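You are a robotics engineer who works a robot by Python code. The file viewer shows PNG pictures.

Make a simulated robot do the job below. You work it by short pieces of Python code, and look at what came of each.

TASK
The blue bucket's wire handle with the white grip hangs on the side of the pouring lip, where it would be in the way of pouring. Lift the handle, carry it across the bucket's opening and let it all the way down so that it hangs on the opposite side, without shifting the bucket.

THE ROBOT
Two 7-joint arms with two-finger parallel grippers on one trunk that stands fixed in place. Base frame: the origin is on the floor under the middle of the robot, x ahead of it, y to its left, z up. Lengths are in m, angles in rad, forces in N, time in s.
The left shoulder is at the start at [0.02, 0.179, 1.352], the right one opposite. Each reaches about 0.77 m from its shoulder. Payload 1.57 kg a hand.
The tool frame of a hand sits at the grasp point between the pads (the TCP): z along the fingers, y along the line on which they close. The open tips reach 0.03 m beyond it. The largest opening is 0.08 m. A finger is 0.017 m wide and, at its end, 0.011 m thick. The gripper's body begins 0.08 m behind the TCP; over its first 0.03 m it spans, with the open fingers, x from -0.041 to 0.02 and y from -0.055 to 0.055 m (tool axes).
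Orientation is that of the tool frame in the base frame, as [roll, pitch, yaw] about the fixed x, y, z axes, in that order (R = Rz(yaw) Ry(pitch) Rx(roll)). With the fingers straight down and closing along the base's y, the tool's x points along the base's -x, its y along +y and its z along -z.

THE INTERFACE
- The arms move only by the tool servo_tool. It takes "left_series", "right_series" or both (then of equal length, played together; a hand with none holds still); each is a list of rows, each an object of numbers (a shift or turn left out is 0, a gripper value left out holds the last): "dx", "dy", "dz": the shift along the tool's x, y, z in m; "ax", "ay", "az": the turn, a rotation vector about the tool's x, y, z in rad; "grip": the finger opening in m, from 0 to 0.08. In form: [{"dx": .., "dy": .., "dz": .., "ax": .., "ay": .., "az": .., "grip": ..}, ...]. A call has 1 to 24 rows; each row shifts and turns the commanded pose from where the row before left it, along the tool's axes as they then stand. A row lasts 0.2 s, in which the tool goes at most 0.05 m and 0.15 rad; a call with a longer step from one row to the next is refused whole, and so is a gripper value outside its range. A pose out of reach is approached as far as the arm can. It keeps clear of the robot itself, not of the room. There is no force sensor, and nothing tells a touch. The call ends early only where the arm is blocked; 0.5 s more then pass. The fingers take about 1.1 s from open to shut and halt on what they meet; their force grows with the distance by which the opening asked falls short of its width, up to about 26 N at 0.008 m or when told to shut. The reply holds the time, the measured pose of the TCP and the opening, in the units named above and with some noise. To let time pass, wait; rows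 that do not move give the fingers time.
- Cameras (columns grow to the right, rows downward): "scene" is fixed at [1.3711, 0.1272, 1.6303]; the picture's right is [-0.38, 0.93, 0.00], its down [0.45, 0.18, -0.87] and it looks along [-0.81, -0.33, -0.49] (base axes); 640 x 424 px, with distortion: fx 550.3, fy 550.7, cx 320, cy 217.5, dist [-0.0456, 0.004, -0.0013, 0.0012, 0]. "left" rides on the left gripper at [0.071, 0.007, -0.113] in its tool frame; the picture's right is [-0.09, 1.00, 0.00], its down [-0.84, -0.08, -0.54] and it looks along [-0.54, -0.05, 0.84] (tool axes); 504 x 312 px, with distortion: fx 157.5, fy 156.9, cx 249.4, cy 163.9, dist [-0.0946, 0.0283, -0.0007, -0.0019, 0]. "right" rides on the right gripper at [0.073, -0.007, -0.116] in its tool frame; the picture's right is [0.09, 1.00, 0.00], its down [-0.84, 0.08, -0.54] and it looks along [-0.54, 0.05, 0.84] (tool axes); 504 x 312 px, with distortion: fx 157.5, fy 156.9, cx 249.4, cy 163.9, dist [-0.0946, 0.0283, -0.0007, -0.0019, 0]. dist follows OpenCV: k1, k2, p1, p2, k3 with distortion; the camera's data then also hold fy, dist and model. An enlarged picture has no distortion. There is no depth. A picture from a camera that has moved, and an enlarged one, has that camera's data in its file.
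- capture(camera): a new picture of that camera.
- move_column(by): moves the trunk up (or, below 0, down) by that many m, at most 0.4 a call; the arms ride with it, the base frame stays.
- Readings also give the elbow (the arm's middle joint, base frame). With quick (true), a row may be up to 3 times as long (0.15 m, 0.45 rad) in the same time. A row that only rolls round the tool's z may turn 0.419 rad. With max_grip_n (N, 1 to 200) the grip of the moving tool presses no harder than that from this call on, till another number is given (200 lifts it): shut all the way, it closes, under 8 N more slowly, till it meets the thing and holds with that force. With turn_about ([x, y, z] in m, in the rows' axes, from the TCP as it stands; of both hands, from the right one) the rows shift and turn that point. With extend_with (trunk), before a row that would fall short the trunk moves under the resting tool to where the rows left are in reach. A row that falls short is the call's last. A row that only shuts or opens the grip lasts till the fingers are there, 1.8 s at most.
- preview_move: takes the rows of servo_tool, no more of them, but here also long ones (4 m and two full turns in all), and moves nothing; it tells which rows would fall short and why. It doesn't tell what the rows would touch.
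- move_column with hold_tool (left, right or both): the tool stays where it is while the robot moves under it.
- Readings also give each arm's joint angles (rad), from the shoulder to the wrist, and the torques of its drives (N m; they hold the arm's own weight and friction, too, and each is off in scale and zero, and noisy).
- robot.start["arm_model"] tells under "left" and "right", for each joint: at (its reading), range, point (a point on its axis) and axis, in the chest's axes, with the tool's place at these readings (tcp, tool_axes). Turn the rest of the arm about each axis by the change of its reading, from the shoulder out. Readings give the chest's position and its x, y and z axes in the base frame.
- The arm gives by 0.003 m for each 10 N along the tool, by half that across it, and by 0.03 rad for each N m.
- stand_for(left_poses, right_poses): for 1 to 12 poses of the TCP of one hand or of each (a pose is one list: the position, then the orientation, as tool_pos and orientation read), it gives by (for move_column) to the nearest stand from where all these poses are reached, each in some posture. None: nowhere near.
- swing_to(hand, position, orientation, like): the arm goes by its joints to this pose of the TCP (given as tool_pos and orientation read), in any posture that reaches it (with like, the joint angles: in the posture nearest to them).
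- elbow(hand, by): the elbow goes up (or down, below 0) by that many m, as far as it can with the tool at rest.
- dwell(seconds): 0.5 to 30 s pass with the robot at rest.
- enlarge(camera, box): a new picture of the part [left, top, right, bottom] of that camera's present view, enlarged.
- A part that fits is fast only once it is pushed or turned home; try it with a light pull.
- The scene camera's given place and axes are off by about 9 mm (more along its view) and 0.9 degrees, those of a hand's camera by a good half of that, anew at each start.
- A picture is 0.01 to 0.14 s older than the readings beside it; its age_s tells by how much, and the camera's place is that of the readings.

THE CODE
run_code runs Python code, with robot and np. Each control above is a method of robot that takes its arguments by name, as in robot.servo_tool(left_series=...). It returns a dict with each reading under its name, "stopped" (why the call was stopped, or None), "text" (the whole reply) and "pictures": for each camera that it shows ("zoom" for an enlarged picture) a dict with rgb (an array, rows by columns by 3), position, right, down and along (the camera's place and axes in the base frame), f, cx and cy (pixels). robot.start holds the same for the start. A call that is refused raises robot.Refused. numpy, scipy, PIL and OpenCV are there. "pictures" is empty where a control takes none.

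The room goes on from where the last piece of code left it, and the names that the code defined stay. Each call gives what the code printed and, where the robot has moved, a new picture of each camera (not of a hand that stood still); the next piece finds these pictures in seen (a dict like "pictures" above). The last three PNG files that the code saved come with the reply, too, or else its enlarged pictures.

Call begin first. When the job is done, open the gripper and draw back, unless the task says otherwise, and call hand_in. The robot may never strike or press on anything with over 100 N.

Request:
begin()

```text
The code runs in /workdir/runs/start0.
time_s: 0.0
left_tool_pos: [0.4006, -0.0124, 1.2242]
left_orientation: [-3.141, -0.001, 3.14]
left_width: 0.0799
left_joint angles: [1.48, 0.239, -1.175, 1.585, 1.484, -1.946, 1.311]
left_joint torques: [17.25, -0.71, 6.8, -0.57, -0.07, -0.04, -0.02]
left_elbow: [0.3095, 0.2236, 1.3375]
right_tool_pos: [0.2262, -0.3311, 1.2958]
right_orientation: [3.141, 0.0, 3.142]
right_width: 0.0799
right_joint angles: [0.745, 1.63, -0.138, 2.227, -1.134, 2.011, -2.414]
right_joint torques: [4.62, 7.12, 4.35, -2.73, 0.06, 0.03, -0.14]
right_elbow: [0.0318, -0.4719, 1.381]
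trunk travel left (down, up): [-0.405, 0.165]
chest position: [0.0002, 0.0002, 1.3522]
chest axes: [[1.0, 0.0, 0.0], [0.0, 1.0, 0.0], [0.0, 0.0, 1.0]]
at 0 s; pictures: scene, right, left
```

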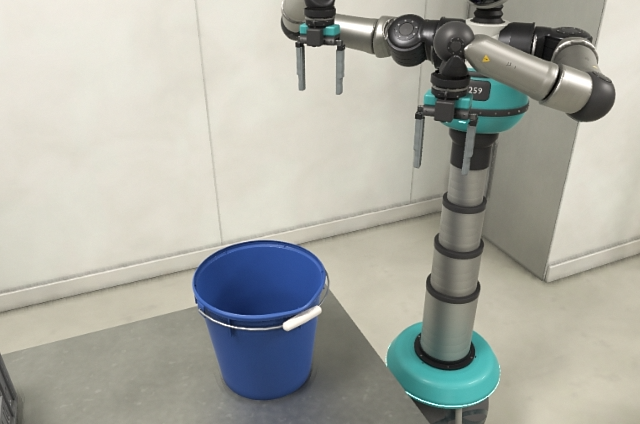

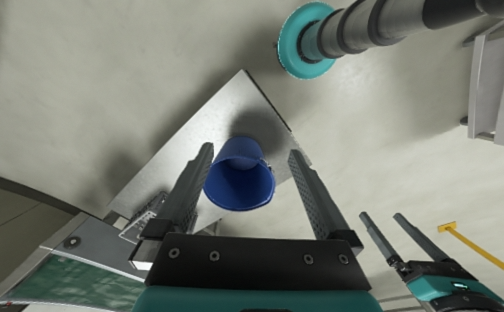

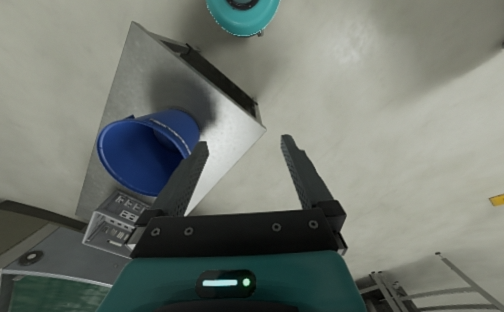

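```python
import json
print(robot.start.keys())
for k,v in robot.start.items():
    if k not in('pictures','text'): print(k,v)
for c,p in robot.start['pictures'].items():
    print(c,{k:v for k,v in p.items() if k!='rgb'})
from PIL import Image
z1=robot.enlarge(camera='scene',box=[170,220,350,410])['pictures']['zoom']
z2=robot.enlarge(camera='left',box=[80,90,220,210])['pictures']['zoom']
z3=robot.enlarge(camera='right',box=[190,120,290,220])['pictures']['zoom']
for z in(z1,z2,z3): print({k:v for k,v in z.items() if k!='rgb'}, z['rgb'].shape)
```

```text
dict_keys(['stopped', 'text', 'time_s', 'left_tool_pos', 'left_orientation', 'left_width', 'left_joint angles', 'left_joint torques', 'left_elbow', 'right_tool_pos', 'right_orientation', 'right_width', 'right_joint angles', 'right_joint torques', 'right_elbow', 'trunk travel left (down, up)', 'chest position', 'chest axes', 'pictures', 'arm_model'])
stopped None
time_s 0.0
left_tool_pos [0.4006, -0.0124, 1.2242]
left_orientation [-3.141, -0.001, 3.14]
left_width 0.0799
left_joint angles [1.48, 0.239, -1.175, 1.585, 1.484, -1.946, 1.311]
left_joint torques [17.25, -0.71, 6.8, -0.57, -0.07, -0.04, -0.02]
left_elbow [0.3095, 0.2236, 1.3375]
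right_tool_pos [0.2262, -0.3311, 1.2958]
right_orientation [3.141, 0.0, 3.142]
right_width 0.0799
right_joint angles [0.745, 1.63, -0.138, 2.227, -1.134, 2.011, -2.414]
right_joint torques [4.62, 7.12, 4.35, -2.73, 0.06, 0.03, -0.14]
right_elbow [0.0318, -0.4719, 1.381]
trunk travel left (down, up) [-0.405, 0.165]
chest position [0.0002, 0.0002, 1.3522]
chest axes [[1.0, 0.0, 0.0], [0.0, 1.0, 0.0], [0.0, 0.0, 1.0]]
arm_model {'left': {'at': [1.48074, 0.23824, -1.17391, 1.58406, 1.48318, -1.94622, 1.31144], 'range': [[-1.15192, 2.96706], [-0.40143, 2.56563], [-2.56563, 2.56563], [0.03491, 2.51327], [-2.86234, 2.86234], [-2.00713, 2.00713], [-3.00197, 3.00197]], 'point': [[0.02, 0.1132, 0.0], [0.02, 0.1792, 0.0], [0.1045, 0.1998, -0.0076], [0.3089, 0.2226, -0.0151], [0.357, 0.1516, 0.0141], [0.4006, -0.0128, 0.0811], [0.4005, -0.0128, 0.0261]], 'axis': [[0.0, -1.0, 0.0], [0.09, 0.0, 0.9959], [-0.9678, -0.236, 0.0875], [0.0078, -0.3757, -0.9267], [-0.2387, 0.8993, -0.3666], [-0.9667, -0.2561, 0.0012], [0.0012, 0.0002, 1.0]], 'slides': [False, False, False, False, False, False, False], 'tcp': [0.4003, -0.0128, -0.1289], 'tool_axes': [[-1.0, 0.0003, 0.0012], [0.0003, 1.0, -0.0002], [-0.0012, -0.0002, -1.0]]}, 'right': {'at': [0.74543, 1.63031, -0.13875, 2.22617, -1.13464, 2.00992, -2.41379], 'range': [[-1.15192, 2.96706], [-0.40143, 2.56563], [-2.56563, 2.56563], [0.03491, 2.51327], [-2.86234, 2.86234], [-2.00713, 2.00713], [-3.00197, 3.00197]], 'point': [[0.02, -0.1132, 0.0], [0.02, -0.1792, 0.0], [0.0165, -0.2664, 0.0038], [0.0315, -0.4701, 0.0289], [0.1029, -0.4409, 0.0763], [0.2264, -0.3309, 0.1541], [0.2264, -0.3309, 0.0991]], 'axis': [[0.0, -1.0, 0.0], [-0.7348, 0.0, -0.6783], [-0.0403, -0.9982, 0.0436], [-0.5689, 0.0588, 0.8203], [0.6758, 0.6019, 0.4255], [-0.6652, 0.7467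, 0.0002], [0.0002, 0.0004, -1.0]], 'slides': [False, False, False, False, False, False, False], 'tcp': [0.2265, -0.3308, -0.0559], 'tool_axes': [[-1.0, 0.0002, -0.0002], [0.0002, 1.0, 0.0004], [0.0002, 0.0004, -1.0]]}}
scene {'position': array([1.3711, 0.1272, 1.6303]), 'right': array([-0.378 ,  0.9258,  0.    ]), 'down': array([ 0.4501,  0.1838, -0.8739]), 'along': array([-0.809 , -0.3303, -0.4861]), 'f': 550.3, 'cx': 320.0, 'cy': 217.5, 'fy': 550.7, 'dist': array([-0.0456,  0.004 , -0.0013,  0.0012,  0.    ]), 'model': 'radial', 'age_s': 0.031}
right {'position': array([ 0.1534, -0.3361,  1.412 ]), 'right': array([-0.0933,  0.9957, -0.0015]), 'down': array([0.8363, 0.0792, 0.5425]), 'along': array([ 0.5403,  0.0494, -0.8401]), 'f': 157.5, 'cx': 249.4, 'cy': 163.9, 'fy': 156.9, 'dist': array([-0.0946,  0.0283, -0.0007, -0.0019,  0.    ]), 'model': 'radial', 'age_s': 0.038}
left {'position': array([ 0.3283, -0.0067,  1.3365]), 'right': array([9.160e-02, 9.958e-01, 8.000e-04]), 'down': array([ 0.8378, -0.0776,  0.5404]), 'along': array([ 0.5382, -0.0488, -0.8414]), 'f': 157.5, 'cx': 249.4, 'cy': 163.9, 'fy': 156.9, 'dist': array([-0.0946,  0.0283, -0.0007, -0.0019,  0.    ]), 'model': 'radial', 'age_s': 0.02}
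{'position': array([1.3711, 0.1272, 1.6303]), 'right': array([-0.378 ,  0.9258,  0.    ]), 'down': array([ 0.4501,  0.1838, -0.8739]), 'along': array([-0.809 , -0.3303, -0.4861]), 'f': 1210.1, 'cx': 453.6, 'cy': -5.6, 'age_s': 0.031} (422, 640, 3)
{'position': array([ 0.3283, -0.0067,  1.3365]), 'right': array([9.160e-02, 9.958e-01, 8.000e-04]), 'down': array([ 0.8378, -0.0776,  0.5404]), 'along': array([ 0.5382, -0.0488, -0.8414]), 'f': 378.5, 'cx': 506.4, 'cy': 192.0, 'age_s': 0.02} (313, 504, 3)
{'position': array([ 0.1534, -0.3361,  1.412 ]), 'right': array([-0.0933,  0.9957, -0.0015]), 'down': array([0.8363, 0.0792, 0.5425]), 'along': array([ 0.5403,  0.0494, -0.8401]), 'f': 480.3, 'cx': 281.2, 'cy': 136.6, 'age_s': 0.038} (313, 504, 3)
at 0 s; pictures: 002_zoom.png, 003_zoom.png, 004_zoom.png
```

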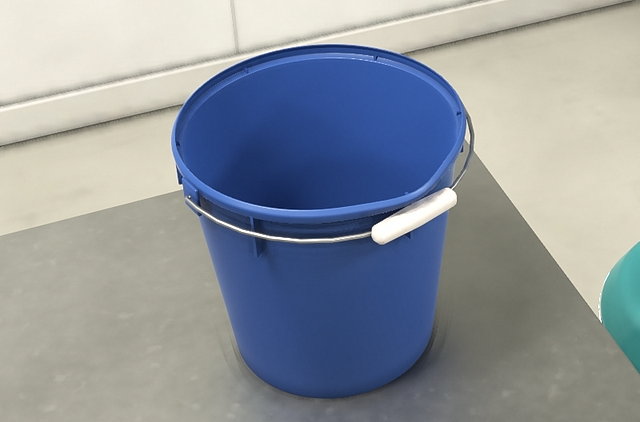

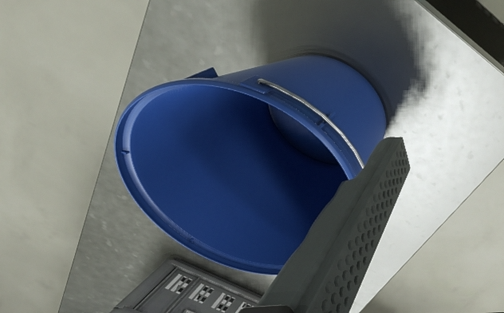

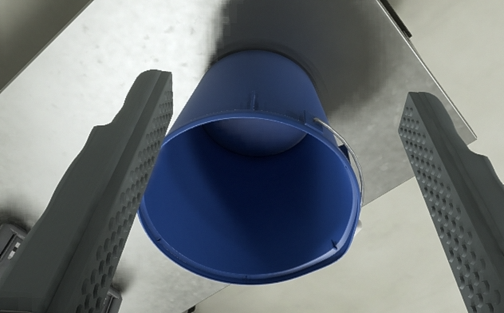

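```python
import cv2
from scipy.optimize import least_squares
from scipy.spatial.transform import Rotation as Rot
def ray(p,u,v):
    if 'dist' in p and p.get('dist') is not None:
        K=np.array([[p['f'],0,p['cx']],[0,p.get('fy',p['f']),p['cy']],[0,0,1.]])
        x,y=cv2.undistortPointsIter(np.array([[[u,v]]],float),K,np.array(p['dist']),None,None,(3,100,1e-9))[0,0]
    else:
        x=(u-p['cx'])/p['f']; y=(v-p['cy'])/p['f']
    d=x*np.array(p['right'])+y*np.array(p['down'])+np.array(p['along'])
    return np.array(p['position']),d/np.linalg.norm(d)
def proj(p,X):
    X=np.atleast_2d(X)-np.array(p['position'])
    c=np.stack([X@p['right'],X@p['down'],X@p['along']],1)
    x=c[:,0]/c[:,2];y=c[:,1]/c[:,2]
    if 'dist' in p and p.get('dist') is not None:
        k1,k2,p1,p2,k3=p['dist'];r2=x*x+y*y;s=1+k1*r2+k2*r2*r2+k3*r2**3
        x,y=x*s+2*p1*x*y+p2*(r2+2*x*x),y*s+p1*(r2+2*y*y)+2*p2*x*y
    return np.stack([p['f']*x+p['cx'],p.get('fy',p['f'])*y+p['cy']],1)
def onz(p,u,v,z):
    o,d=ray(p,u,v);return o+d*(z-o[2])/d[2]
def tri(obs):
    A=np.zeros((3,3));b=np.zeros(3);rs=[]
    for p,u,v in obs:
        o,d=ray(p,u,v);M=np.eye(3)-np.outer(d,d);A+=M;b+=M@o;rs.append((o,M))
    X=np.linalg.solve(A,b);return X,[round(float(np.linalg.norm(M@(X-o))),4) for o,M in rs]
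pts=[(z1,[(172,140),(185,103),(220,73),(270,52),(330,44),(390,52),(440,75),(464,105),(180,172),(215,198),(260,212)]),
(z2,[(116,140),(125,108),(160,86),(200,80),(125,185),(160,227),(210,258),(260,273)]),
(z3,[(140,215),(160,250),(200,274),(250,284),(250,110),(200,118),(300,119),(338,145)])]
def res(q):
    r=[]
    for p,l in pts:
        for u,v in l:
            X=onz(p,u,v,q[2]);r.append(np.hypot(X[0]-q[0],X[1]-q[1])-q[3])
    return r
s=least_squares(res,[.5,-.2,.9,.14]);print(s.x,np.round(s.fun,3))
print(tri([(z1,461,110),(z2,259,81),(z3,316,120)]))
```

```text
[ 0.5439652  -0.34077325  0.96509853  0.13679727] [ 0.007  0.009  0.01   0.011  0.009  0.004  0.    -0.002  0.008  0.004
  0.    -0.009 -0.004 -0.002  0.001 -0.01  -0.013 -0.015 -0.012 -0.001
  0.004  0.004  0.006 -0.003 -0.004 -0.    -0.   ]
(array([ 0.42558001, -0.26521471,  0.93648733]), [0.0162, 0.0115, 0.0083])
at 0 s; pictures: none, as the robot has not moved
```

```python
for nm,(u,v,z) in dict(lugA=(190,200,.935),lugB=(461,110,.935),g1=(375,237,.92),g2=(455,195,.92)).items():
    print(nm,onz(z1,u,v,z))
print(onz(z2,259,81,.935),onz(z3,316,120,.935))
for z in (.68,.7,.72):
    print(z,[onz(z1,u,v,z).round(3) for u,v in[(245,355),(330,398),(432,335)]])
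def Rm(o): return Rot.from_euler('xyz',o).as_matrix()
def eul(R): return Rot.from_matrix(R).as_euler('xyz').tolist()
print(robot.stand_for(left_poses=[[0.55,-0.12,1.15,np.pi,0,np.pi]],right_poses=[[0.45,-0.4,1.15,np.pi,0,np.pi]]))
```

```text
lugA [ 0.65869955 -0.42145672  0.935     ]
lugB [ 0.43320589 -0.24765826  0.935     ]
g1 [ 0.62544814 -0.25258579  0.92      ]
g2 [ 0.54388611 -0.20912361  0.92      ]
[ 0.42166404 -0.27837826  0.935     ] [ 0.43363635 -0.27012428  0.935     ]
0.68 [array([ 0.595, -0.427,  0.68 ]), array([ 0.613, -0.317,  0.68 ]), array([ 0.494, -0.256,  0.68 ])]
0.7 [array([ 0.611, -0.415,  0.7  ]), array([ 0.629, -0.308,  0.7  ]), array([ 0.513, -0.248,  0.7  ])]
0.72 [array([ 0.628, -0.403,  0.72 ]), array([ 0.645, -0.298,  0.72 ]), array([ 0.531, -0.24 ,  0.72 ])]
{'stopped': None, 'text': 'by: None', 'by': None, 'pictures': {}}
at 0 s; pictures: scene
```

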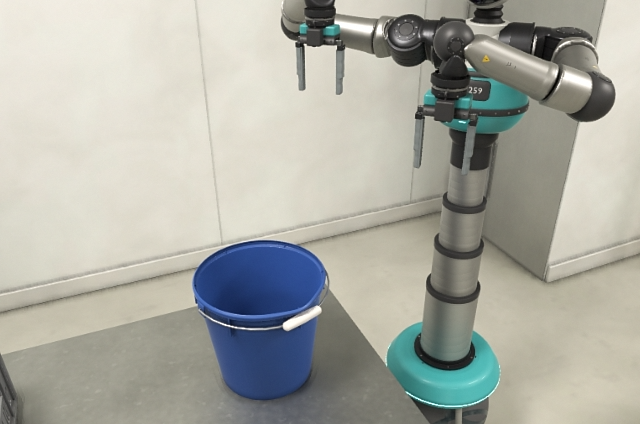

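```python
AM=robot.start['arm_model']
def fk(hand,q,cz,full=False):
    m=AM[hand];R=np.eye(3);t=np.zeros(3);P=[]
    for i in range(7):
        p=np.array(m['point'][i]);a=np.array(m['axis'][i]);a=a/np.linalg.norm(a)
        P.append(R@p+t+[0,0,cz])
        Ri=Rot.from_rotvec(a*(q[i]-m['at'][i])).as_matrix()
        t=t+R@(p-Ri@p);R=R@Ri
    X=R@np.array(m['tcp'])+t+[0,0,cz];RR=R@np.array(m['tool_axes']).T
    return (X,RR,np.array(P)) if full else (X,RR)
def ik(hand,X,R,cz,q0,w=0.01,mg=0.05):
    rg=np.array(AM[hand]['range']);q0=np.clip(q0,rg[:,0]+mg+1e-4,rg[:,1]-mg-1e-4)
    def f(q):
        x,r=fk(hand,q,cz)
        return np.r_[(x-X)*5,Rot.from_matrix(r@R.T).as_rotvec(),w*(q-q0)]
    s=least_squares(f,q0,bounds=(rg[:,0]+mg,rg[:,1]-mg))
    return s.x,np.linalg.norm(s.fun[:6])
st=robot.start
def upd(r):
    global st
    if 'left_tool_pos' in r: st=r
    return r
def pose(h): return np.array(st[h+'_tool_pos']),Rm(st[h+'_orientation'])
def rows_path(X0,R0,path,step=0.03,astep=0.1):
    rows=[];X,R=X0,R0
    for X1,R1 in path:
        rv=Rot.from_matrix(R.T@R1).as_rotvec()
        n=max(1,int(np.ceil(max(np.linalg.norm(X1-X)/step,np.linalg.norm(rv)/astep))))
        dX=(X1-X)/n
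        for i in range(n):
            d=R.T@dX
            rows.append(dict(dx=float(d[0]),dy=float(d[1]),dz=float(d[2]),ax=float(rv[0]/n),ay=float(rv[1]/n),az=float(rv[2]/n)))
            R=R@Rot.from_rotvec(rv/n).as_matrix()
        X=X1
    return rows
def show(h):
    print(h,st[h+'_tool_pos'],st[h+'_orientation'],'w',st[h+'_width'],'q',st[h+'_joint angles'],'el',st[h+'_elbow'],'cz',st['chest position'][2],'stop',st['stopped'])
def go(h,X,R,step=0.03,astep=0.1,**kw):
    X0,R0=pose(h);rows=rows_path(X0,R0,[(np.array(X,float),R)],step,astep)
    for i in range(0,len(rows),24):
        r=upd(robot.servo_tool(**{h+'_series':rows[i:i+24]},**kw))
        if r['stopped']: print('STOP',r['stopped']);break
    x,rr=pose(h);print('err',(x-X).round(4),Rot.from_matrix(rr@R.T).as_rotvec().round(3));show(h)
def frame(z,y):
    z=np.array(z,float);z/=np.linalg.norm(z);y=np.array(y,float);y-=z*(y@z);y/=np.linalg.norm(y)
    return np.stack([np.cross(y,z),y,z],1)
P0=robot.start['pictures']
print(tri([(P0['left'],132,21),(P0['right'],243,69)]))
print(tri([(P0['left'],267,129),(P0['right'],311,164)]))
print(fk('right',st['right_joint angles'],1.3522))
for u,v in[(0,357),(190,309),(330,290),(428,423)]: print(onz(P0['scene'],u,v,.70))
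```

```text
(array([ 0.16539192, -0.35999883,  0.70859767]), [0.0013, 0.0013])
(array([0.57423146, 0.04399896, 0.69853157]), [0.0068, 0.0068])
(array([ 0.22620542, -0.33070644,  1.29626047]), array([[-9.99999052e-01, -1.20615441e-03, -7.21569315e-04],
       [-1.20611808e-03,  9.99999360e-01, -1.61514581e-04],
       [ 7.21683562e-04, -1.60684181e-04, -9.99999827e-01]]))
[ 0.76049094 -0.96000214  0.7       ]
[ 0.42323385 -0.63731019  0.7       ]
[ 0.20061996 -0.32031346  0.7       ]
[0.55608867 0.03819237 0.7       ]
at 0 s; pictures: none, as the robot has not moved
```

```python
import time
C=np.array([.545,-.34,.935]);psi=np.radians(-33)
def geo(th,phi,sgn=1,Rg=.16,back=0.02,roll=None):
    a=np.array([np.cos(psi),np.sin(psi),0]);b=np.array([-a[1],a[0],0]);zz=np.array([0,0,1.])
    r=b*np.cos(th)+zz*np.sin(th)
    t2=th if roll is None else roll
    r2=b*np.cos(t2)+zz*np.sin(t2)
    zt=np.cos(phi)*a-np.sin(phi)*r2;xt=sgn*(np.sin(phi)*a+np.cos(phi)*r2)
    R=np.stack([xt,np.cross(zt,xt),zt],1)
    return C+Rg*r-back*zt,R
rng=np.random.default_rng(0);rg=np.array(AM['right']['range'])
t0=time.time()
for sgn in(1,-1):
  for phi in(30,):
    for cz in(1.05,1.15):
        sols=[]
        X,R=geo(np.radians(-10),np.radians(phi),sgn)
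        for k in range(8):
            q,e=ik('right',X,R,cz,rng.uniform(rg[:,0],rg[:,1]),w=0.001)
            if e<.01:
                q0=q.copy();ok=-10;mx=0
                for th in range(0,211,15):
                    q1,e=ik('right',*geo(np.radians(th),np.radians(phi),sgn),cz,q)
                    if e>.01:break
                    mx=max(mx,abs(q1-q).max());q=q1;ok=th
                print(sgn,phi,cz,q0.round(2),ok,q.round(2),round(mx,2))
print(time.time()-t0)
```

```text
1 30 1.05 [ 1.24 -0.11 -1.47  0.43  2.81  1.67  0.09] 195 [ 1.79  0.39  2.45  1.79  2.81  1.91 -0.77] 0.42
1 30 1.05 [ 1.29 -0.35  2.23  0.08 -0.88  1.44  0.19] -10 [ 1.29 -0.35  2.23  0.08 -0.88  1.44  0.19] 0
1 30 1.05 [ 1.33 -0.12 -1.92  0.43  0.14 -1.68 -2.95] 210 [ 1.51  1.34 -2.5   1.64  1.93  1.3  -1.38] 1.53
-1 30 1.05 [ 1.14 -0.15 -0.97  0.44 -0.85 -1.61 -0.01] 210 [ 0.97 -0.11  1.84  1.64  0.88 -1.64  0.23] 0.26
-1 30 1.05 [ 1.42 -0.18 -2.41  0.44  0.65 -1.64  0.3 ] 210 [ 1.51  1.34 -2.5   1.64  1.93  1.3   1.76] 1.2
-1 30 1.05 [ 1.28 -0.35  2.19  0.08 -0.84  1.44 -2.95] -10 [ 1.28 -0.35  2.19  0.08 -0.84  1.44 -2.95] 0
-1 30 1.05 [ 1.12 -0.16 -0.86  0.44 -0.96 -1.59 -0.03] 210 [ 1.04 -0.09  1.92  1.64  0.81 -1.7   0.18] 0.26
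10.344559669494629
at 0 s; pictures: none, as the robot has not moved
```

```python
upd(robot.move_column(by=-0.13));show('left');show('right')
def framex(z,x):
    z=np.array(z,float);z/=np.linalg.norm(z);x=np.array(x,float);x-=z*(x@z);x/=np.linalg.norm(x)
    return np.stack([x,np.cross(z,x),z],1)
def prev(h,path):
    X0,R0=pose(h);rows=rows_path(X0,R0,path,0.08,0.25)
    print(len(rows),robot.preview_move(**{h+'_series':rows})['text'])
XL=np.array([.49,-.05,1.05]);RL=framex([.35,-.6,-.72],[-1,0.3,0])
XR=np.array([.40,-.36,1.13]);RR=framex([.45,0,-.9],[-1,0,0])
prev('left',[(XL,RL)]);prev('right',[(XR,RR)])
```

```text
left [0.4007, -0.013, 1.0936] [-3.141, -0.001, 3.14] w 0.0799 q [1.489, 0.236, -1.173, 1.578, 1.489, -1.95, 1.309] el [0.3078, 0.2234, 1.2068] cz 1.2196 stop None
right [0.2261, -0.3308, 1.1675] [3.141, 0.002, 3.142] w 0.0799 q [0.661, 1.63, -0.044, 2.22, -1.127, 2.018, -2.412] el [0.0332, -0.4712, 1.2501] cz 1.2196 stop None
4 every row is in reach
3 every row is in reach
at 2 s; pictures: scene, right, left
```

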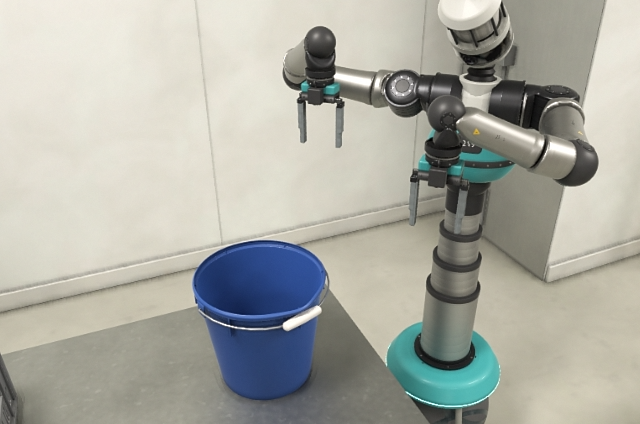

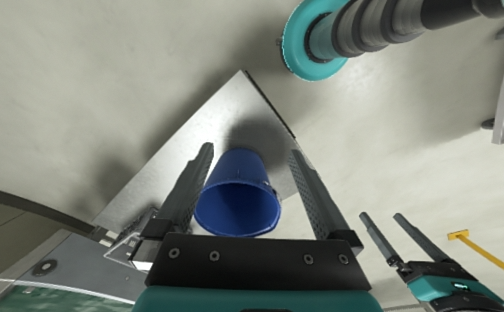

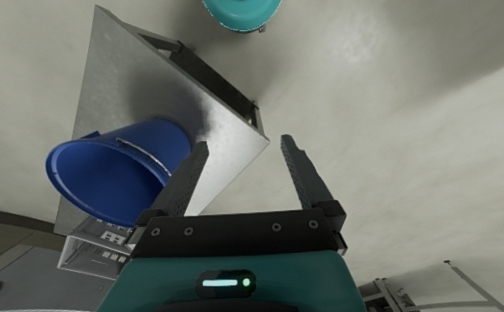

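```python
V={}
V['r0']=seen['right'];V['l0']=seen['left']
go('left',XL,RL);go('right',XR,RR)
V['l1']=robot.capture(camera='left')['pictures']['left'];V['r1']=robot.capture(camera='right')['pictures']['right']
def zoomat(cam,X,half,name):
    p=robot.capture(camera=cam)['pictures'][cam];u,v=proj(p,X)[0];H,W=p['rgb'].shape[:2]
    hv=half*H/W
    u=np.clip(u,half,W-half);v=np.clip(v,hv,H-hv)
    z=robot.enlarge(camera=cam,box=[int(u-half),int(v-hv),int(u+half),int(v+hv)])['pictures']['zoom'];V[name]=z;return z
zoomat('left',[.55,-.3,.93],120,'l1z');zoomat('right',[.545,-.34,.95],140,'r1z');zoomat('scene',[.59,-.24,.93],60,'s1z')
```

```text
err [-0.0002  0.0012 -0.001 ] [ 0.003 -0.     0.004]
left [0.4898, -0.0488, 1.049] [-2.492, 0.438, -3.117] w 0.0799 q [1.162, 0.483, -1.082, 1.716, 1.201, -1.126, 0.965] el [0.2744, 0.2914, 1.1245] cz 1.22 stop None
err [ 0.0005 -0.0004  0.0007] [0.001 0.003 0.004]
right [0.4005, -0.3604, 1.1307] [3.141, 0.461, -3.138] w 0.0799 q [0.744, 1.325, -0.279, 1.99, -1.782, 1.677, -2.669] el [0.0934, -0.4607, 1.1899] cz 1.2268 stop None
at 6 s; pictures: scene, right, left, 016_zoom.png, 018_zoom.png, 020_zoom.png
```

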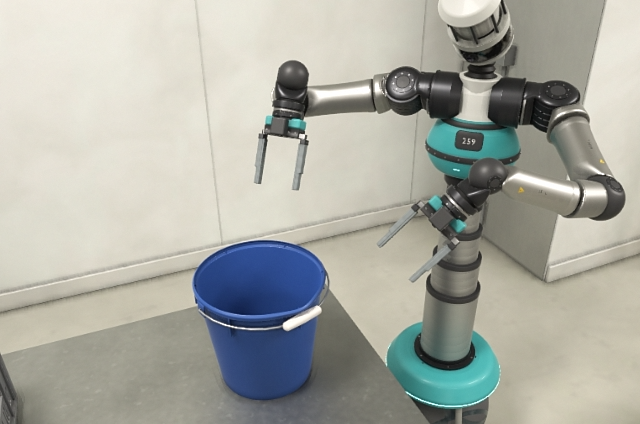

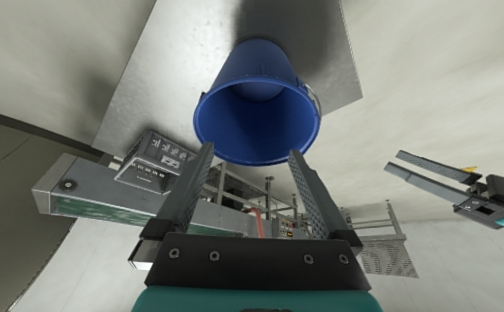

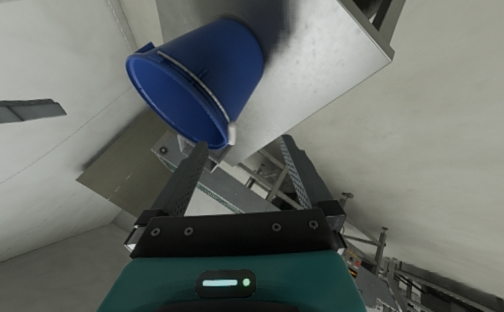

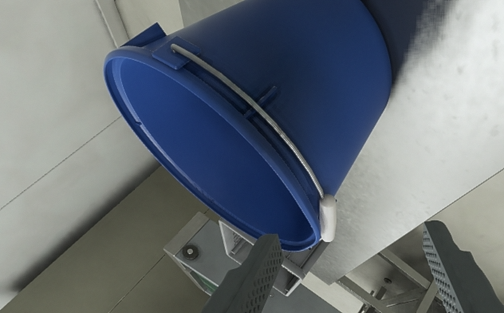

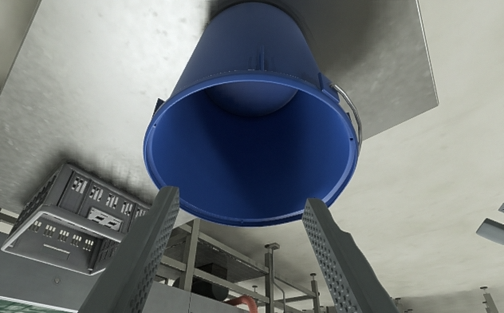

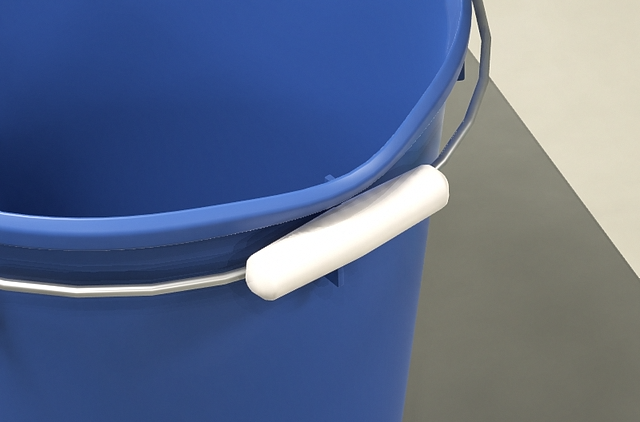

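```python
zoomat('left',tri([(V['l1z'],328,215),(V['s1z'],350,235)])[0],45,'l1g')
print(tri([(V['l1z'],328,215),(V['s1z'],350,235)]))
XL=np.array([.60,-.04,1.03]);RL=framex([.4,-.7,-.6],[-1,0.,0])
XR=np.array([.56,-.32,1.13]);RR=framex([.3,0,-.95],[-1,0,0])
prev('left',[(XL,RL)]);prev('right',[(XR,RR)])
go('left',XL,RL);go('right',XR,RR)
zoomat('left',[.55,-.3,.93],120,'l2z');zoomat('right',[.545,-.34,.95],150,'r2z')
```

```text
(array([ 0.60834037, -0.21987632,  0.93762685]), [0.0016, 0.0016])
2 every row is in reach
3 every row is in reach
err [ 0.0001 -0.0004 -0.0009] [-0.003  0.002 -0.007]
left [0.6001, -0.0404, 1.0291] [-2.235, 0.259, -2.83] w 0.0799 q [1.121, 0.276, -0.923, 1.086, 1.396, -0.949, 0.677] el [0.283, 0.2371, 1.1175] cz 1.2268 stop None
err [ 0.0003 -0.0012 -0.0001] [-0.004 -0.    -0.003]
right [0.5603, -0.3212, 1.1299] [-3.137, 0.306, 3.14] w 0.0799 q [1.461, 0.726, -0.922, 1.096, -2.021, 1.735, -2.909] el [0.2507, -0.3561, 1.2197] cz 1.2284 stop None
at 9 s; pictures: scene, right, left, 023_zoom.png, 029_zoom.png, 031_zoom.png
```

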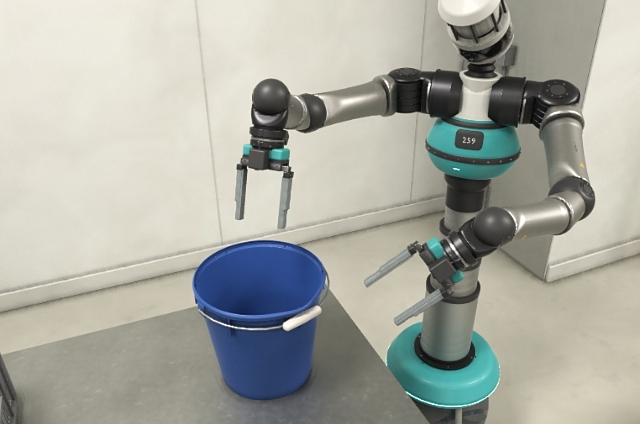

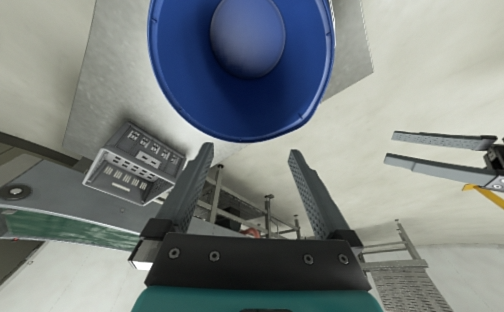

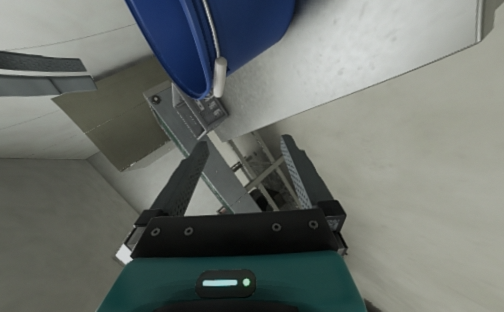

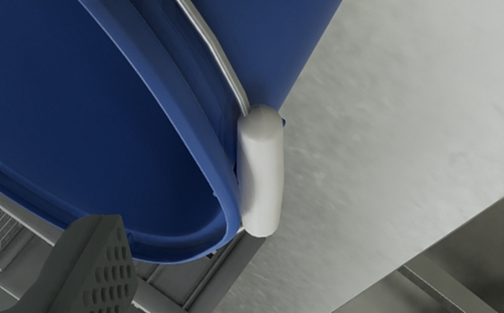

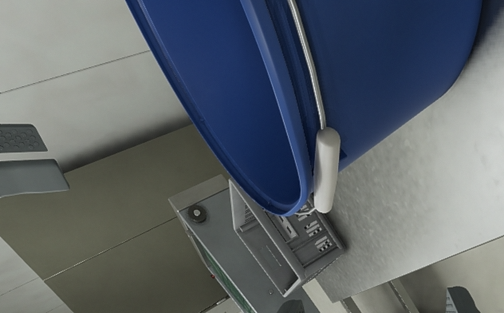

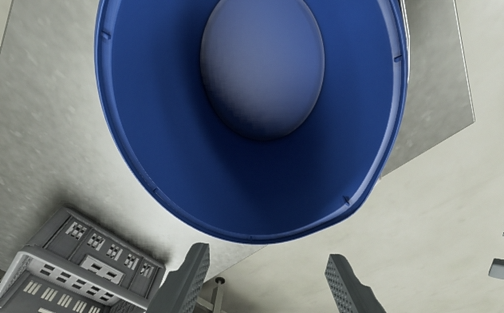

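```python
zoomat('left',[.608,-.22,.9376],50,'l2g')
a=np.array([np.cos(psi),np.sin(psi),0]);b=np.array([-a[1],a[0],0]);ez=np.array([0,0,1.])
G=np.array([.608,-.22,.9376])
RL=framex(a-0.25*b-0.15*ez,-b);cam=G-0.22*a+0.01*b
XL=cam-RL@[.071,.007,-.113];print(XL)
XR=np.array([.42,-.56,1.08]);RR=framex([.6,.1,-.75],[-1,0,0])
prev('left',[(XL+[0,0,.05],RL),(XL,RL)]);prev('right',[(XR,RR)])
```

```text
[ 0.55769293 -0.12556117  0.92572223]
4 every row is in reach
4 right hand would fall short: row 3, 4 (row 3: joint 7 at its end (1 is at the shoulder); short by 0.065 m and 0.087 rad; another posture of the arm reaches the last pose; with extend_with the robot looks for a place from which the rows are in reach)
at 9 s; pictures: scene, 034_zoom.png
```

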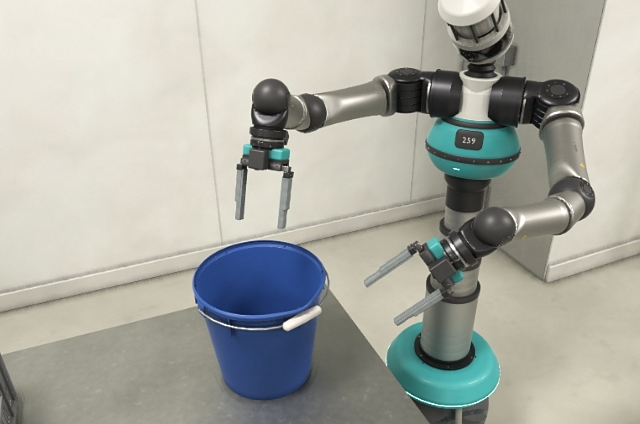

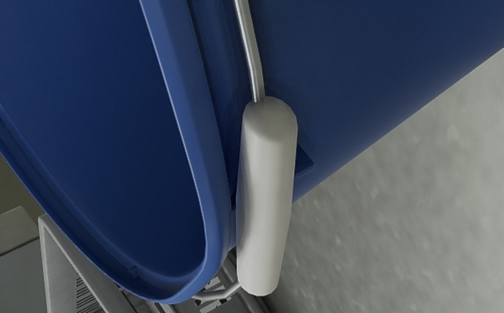

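```python
XL=XL-0.02*a
XR=np.array([.36,-.54,1.07]);RR=framex([.55,0,-.75],[-1,0.7,0])
prev('right',[(XR,RR)])
go('left',XL+[0,0,.06],RL);go('left',XL,RL)
zoomat('left',G,50,'l3g');zoomat('left',[.48,-.27,.93],110,'l3z')
```

```text
4 every row is in reach
err [-0.0004 -0.0017  0.0023] [-0.005  0.003  0.001]
left [0.5405, -0.1164, 0.988] [-1.714, -0.041, -2.386] w 0.0799 q [0.552, 0.15, -0.74, 1.47, 0.738, -0.372, 1.353] el [0.1898, 0.2047, 0.984] cz 1.2207 stop None
err [0.0005 0.0024 0.0002] [ 0.006 -0.005  0.001]
left [0.5414, -0.1123, 0.9259] [-1.716, -0.028, -2.386] w 0.0799 q [0.606, 0.202, -0.951, 1.274, 0.941, -0.103, 1.25] el [0.1971, 0.2144, 0.9919] cz 1.2207 stop None
at 12 s; pictures: scene, left, 042_zoom.png, 044_zoom.png
```

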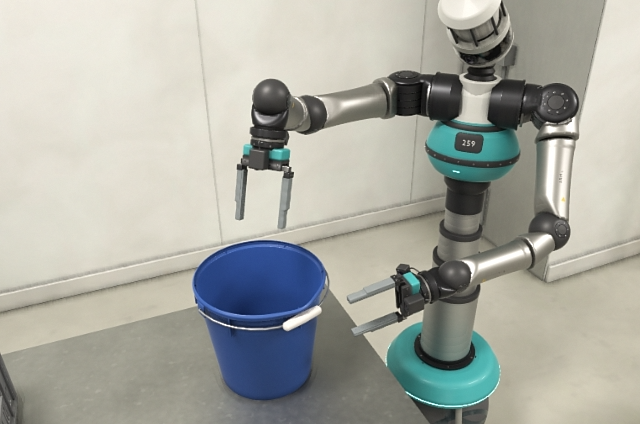

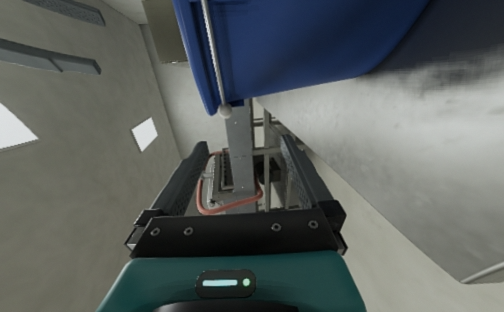

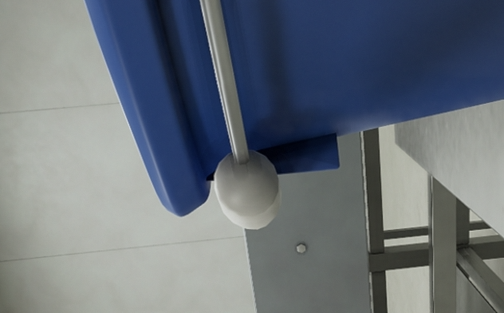

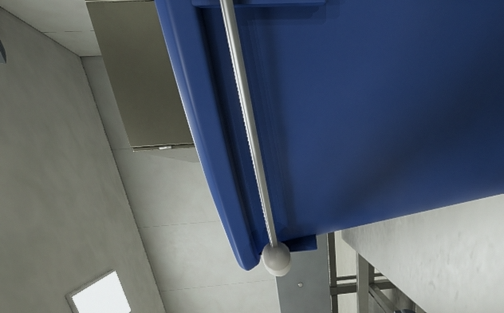

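```python
def onplane(p,u,v,X0,n):
    o,d=ray(p,u,v);return o+d*((X0-o)@n)/(d@n)
def loc(X): return np.array([(X-C)@a,(X-C)@b,X[2]])
for nm,(u,v) in dict(liptip=(180,216),liptop=(163,207),lipbot=(208,195),gc=(248,195),gout=(252,230),gtop=(215,195),gbot=(282,195),rib=(339,168),ribin=(337,134)).items():
    print(nm,loc(onplane(V['l3g'],u,v,C,a)).round(4))
print('near end',tri([(V['l3g'],246,178),(V['l2g'],268,116),(V['l1g'],261,122)]))
print('near wire',tri([(V['l3g'],240,160),(V['l2g'],259,100),(V['l1g'],246,114)]))
print('far end',tri([(V['l2g'],258,283),(V['l1g'],260,224),(V['s1z'],268,277)]))
go('right',XR,RR)
zoomat('right',[.5,-.4,.93],100,'r3z')
```

```text
liptip [0.     0.1475 0.9636]
liptop [-0.      0.1442  0.9684]
lipbot [0.     0.142  0.9538]
gc [-0.      0.1432  0.9413]
gout [0.     0.154  0.9416]
gtop [0.     0.1422 0.9517]
gbot [-0.      0.1443  0.9305]
rib [0.     0.1379 0.9113]
ribin [-0.      0.1278  0.9109]
near end (array([ 0.58388577, -0.20078447,  0.93992675]), [0.0014, 0.0025, 0.0036])
near wire (array([ 0.5797526 , -0.20400673,  0.94079888]), [0.0019, 0.0026, 0.0042])
far end (array([ 0.64976597, -0.23425298,  0.94414708]), [0.005, 0.0038, 0.0025])
err [ 0.0017 -0.0001 -0.0023] [ 0.003 -0.004 -0.003]
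right [0.3617, -0.5401, 1.0677] [2.688, 0.463, 2.314] w 0.0799 q [0.846, 1.887, -1.026, 1.656, -1.216, 0.782, -2.686] el [-0.0195, -0.4652, 1.2788] cz 1.2207 stop None
at 15 s; pictures: scene, right, 048_zoom.png
```

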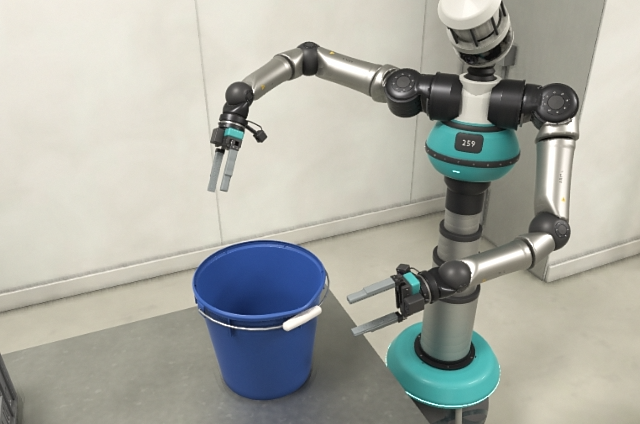

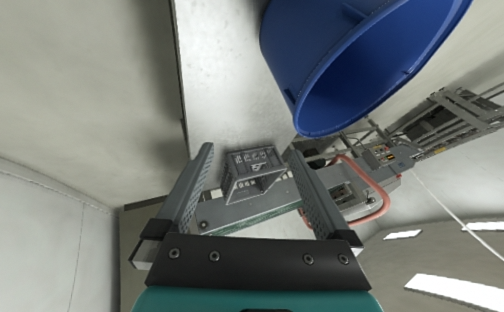

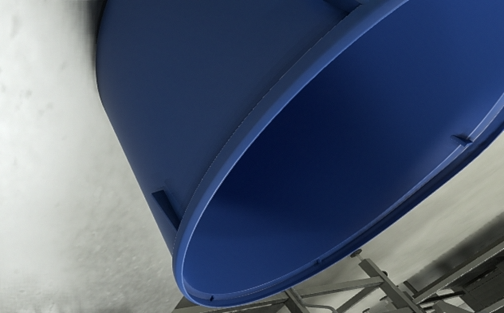

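```python
V['l3']=seen['left'] if 'left' in seen else None
camR=np.array([.073,-.007,-.116])
RR=framex([.42,0,-.9],[1,0,0]);XR=np.array([.59,-.205,1.17])-RR@camR;print(XR)
q=np.array(st['right_joint angles'])
for q0 in([1.4,.5,-1,1,-2,1.7,0.2],[1.1,0.3,-.9,1,1.1,-1.6,-3],[1.1,0.3,-.9,1,1.1,-1.6,0],[1.1,0.3,.9,1,-1.1,-1.6,0]):
    s,e=ik('right',XR,RR,1.22,np.array(q0));print(s.round(2),round(e,4),fk('right',s,1.22,True)[2][3].round(2))
```

```text
[ 0.57290334 -0.212       1.03401212]
[ 1.22  0.65 -0.96  1.4  -2.17  1.52  0.57] 0.0001 [ 0.26 -0.34  1.15]
[ 1.13  0.59 -0.8   1.4   0.86 -1.6  -2.63] 0.0001 [ 0.26 -0.33  1.13]
[ 1.35  0.71 -1.19  1.4   1.1  -1.41 -2.51] 0.0004 [ 0.26 -0.35  1.18]
[ 1.05 -0.35  0.63  1.4  -0.61 -1.74  2.63] 0.0004 [ 0.27 -0.09  1.1 ]
at 15 s; pictures: none, as the robot has not moved
```

```python
X,R=pose('left');go('left',X-0.05*a+0.12*b+[0,0,.06],R)
zoomat('left',[.5,-.27,.93],70,'l4z')
X,R=pose('right')
Xm=np.array([.45,-.42,1.13]);Rm1=framex([.42,0,-.9],[-.2,1,0])
XR=np.array([.59,-.205,1.20])-RR@camR
for RRm in (Rm1,framex([.42,0,-.9],[-.2,-1,0])):
    s,e=ik('right',Xm,RRm,1.22,np.array(st['right_joint angles']));print(s.round(2),e)
prev('right',[(Xm,Rm1),(XR,RR)])
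```

```text
err [-0.0012 -0.0015 -0.0001] [-0.001  0.     0.   ]
left [0.5638, 0.0142, 0.9856] [-1.717, -0.031, -2.386] w 0.0799 q [1.014, 0.674, -1.44, 1.482, 1.302, 0.108, 1.457] el [0.2309, 0.3375, 1.0946] cz 1.2207 stop None
[ 1.35  1.33 -0.96  1.61 -1.72  1.55 -1.51] 0.00028923851838074874
[-0.35  2.52 -0.45  1.64 -2.81 -0.54 -2.43] 0.24695220452271538
11 every row is in reach
at 16 s; pictures: scene, left, 052_zoom.png
```

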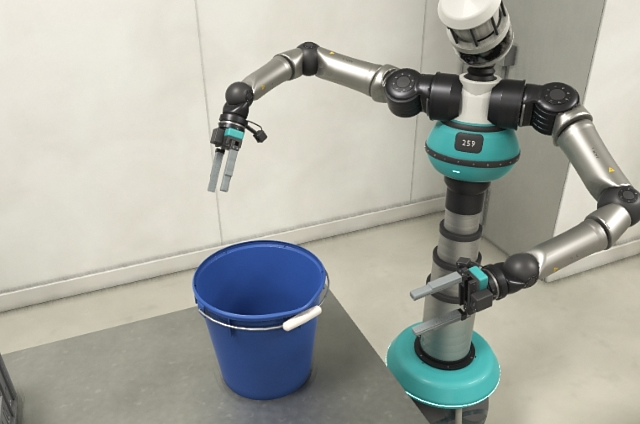

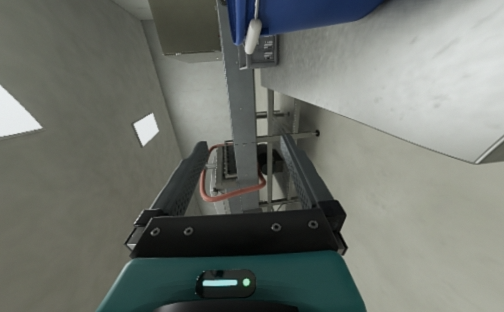

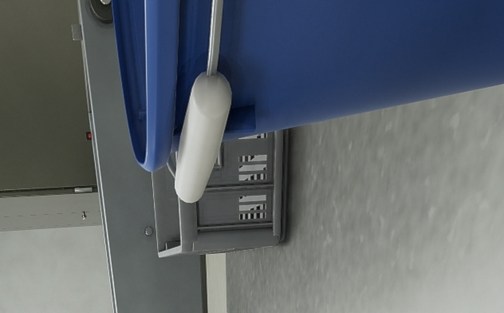

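```python
go('right',Xm,Rm1);go('right',XR,RR)
zoomat('right',G,50,'r4g');zoomat('right',[.545,-.32,.95],150,'r4z')
```

```text
err [-0.0016 -0.0001  0.0019] [-0.002  0.005  0.   ]
right [0.4484, -0.4201, 1.1319] [2.716, 0.077, 1.734] w 0.0799 q [1.044, 1.227, -0.522, 1.613, -1.85, 1.698, -1.539] el [0.1286, -0.4504, 1.1861] cz 1.2207 stop None
err [-0.0004  0.0012  0.0002] [ 0.008 -0.005  0.002]
right [0.5725, -0.2108, 1.0642] [-3.133, -0.442, -0.002] w 0.0799 q [1.115, 0.518, -0.63, 1.398, -2.375, 1.724, 0.442] el [0.2666, -0.3105, 1.125] cz 1.2207 stop None
at 22 s; pictures: scene, right, 058_zoom.png, 060_zoom.png
```

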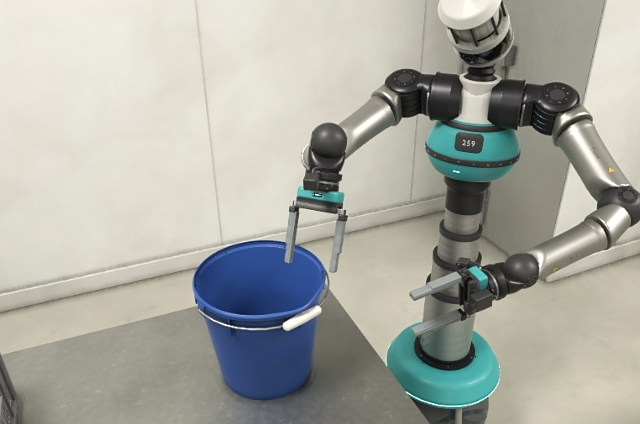

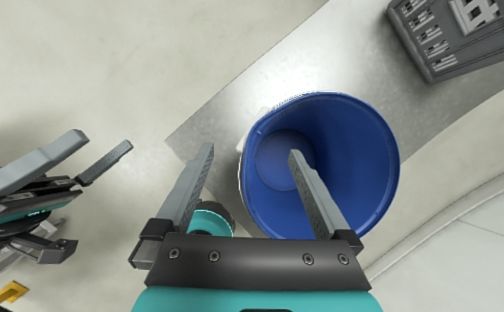

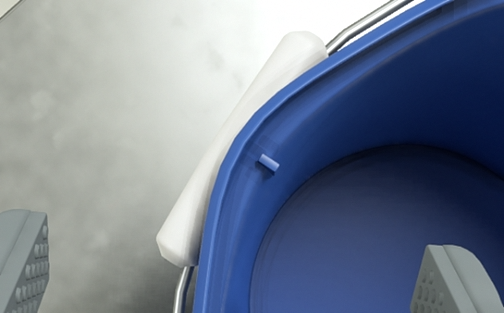

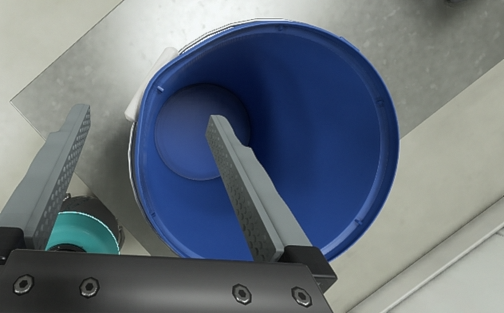

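```python
V.update(z1=z1,z2=z2,z3=z3)
zoomat('scene',[.66,-.42,.935],53,'s2z')
def camof(n): return {'z1':'s','z2':'l','z3':'r'}.get(n,n[0])
def sheet(items,fn,s=6,h=28):
    ims=[]
    for n,u,v in items:
        im=np.pad(V[n]['rgb'],((h,h),(h,h),(0,0)))[int(v):int(v)+2*h,int(u):int(u)+2*h]
        im=(255*(im/255.)**0.7).astype(np.uint8)
        im=cv2.resize(im,None,fx=s,fy=s,interpolation=cv2.INTER_CUBIC)
        c=(int((h+u-int(u)+.5)*s),int((h+v-int(v)+.5)*s))
        cv2.drawMarker(im,c,(255,0,0),cv2.MARKER_CROSS,10,1);cv2.putText(im,f'{n} {u},{v}',(3,14),0,.5,(255,255,0),1);ims.append(im)
    while len(ims)%4: ims.append(np.zeros_like(ims[0]))
    Image.fromarray(np.vstack([np.hstack(ims[i:i+4]) for i in range(0,len(ims),4)])).save(fn)
F=dict(F1=[('r4g',268,163),('r2z',346,200),('r4z',161,88),('s1z',331,177),('l2g',133,272),('l1g',217,195),('z1',407,194),('z3',334,243)],
F3=[('l3g',339,168),('s1z',339,288),('l2g',313,165),('l1g',285,123),('l4z',255,125),('l3z',316,248),('l2z',346,157)],
W1=[('l3g',240,160),('l2g',259,100),('l1g',246,114),('r4g',188,267),('s1z',437,168),('l4z',212,73),('l2z',322,128)],
W2=[('r4g',328,49),('s1z',247,273),('l2g',240,289),('l1g',243,229)],
LB=[('l1z',175,48),('r1z',333,87),('z2',259,81),('z3',316,120)])
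sheet(F['F1']+F['F3']+[('z1',189,200)],'a.png',s=5);sheet(F['W1']+F['W2']+F['LB'],'b.png',s=5)
Image.fromarray(V['s2z']['rgb']).save('c.png')
```

```text
at 22 s; pictures: a.png, b.png, c.png
```

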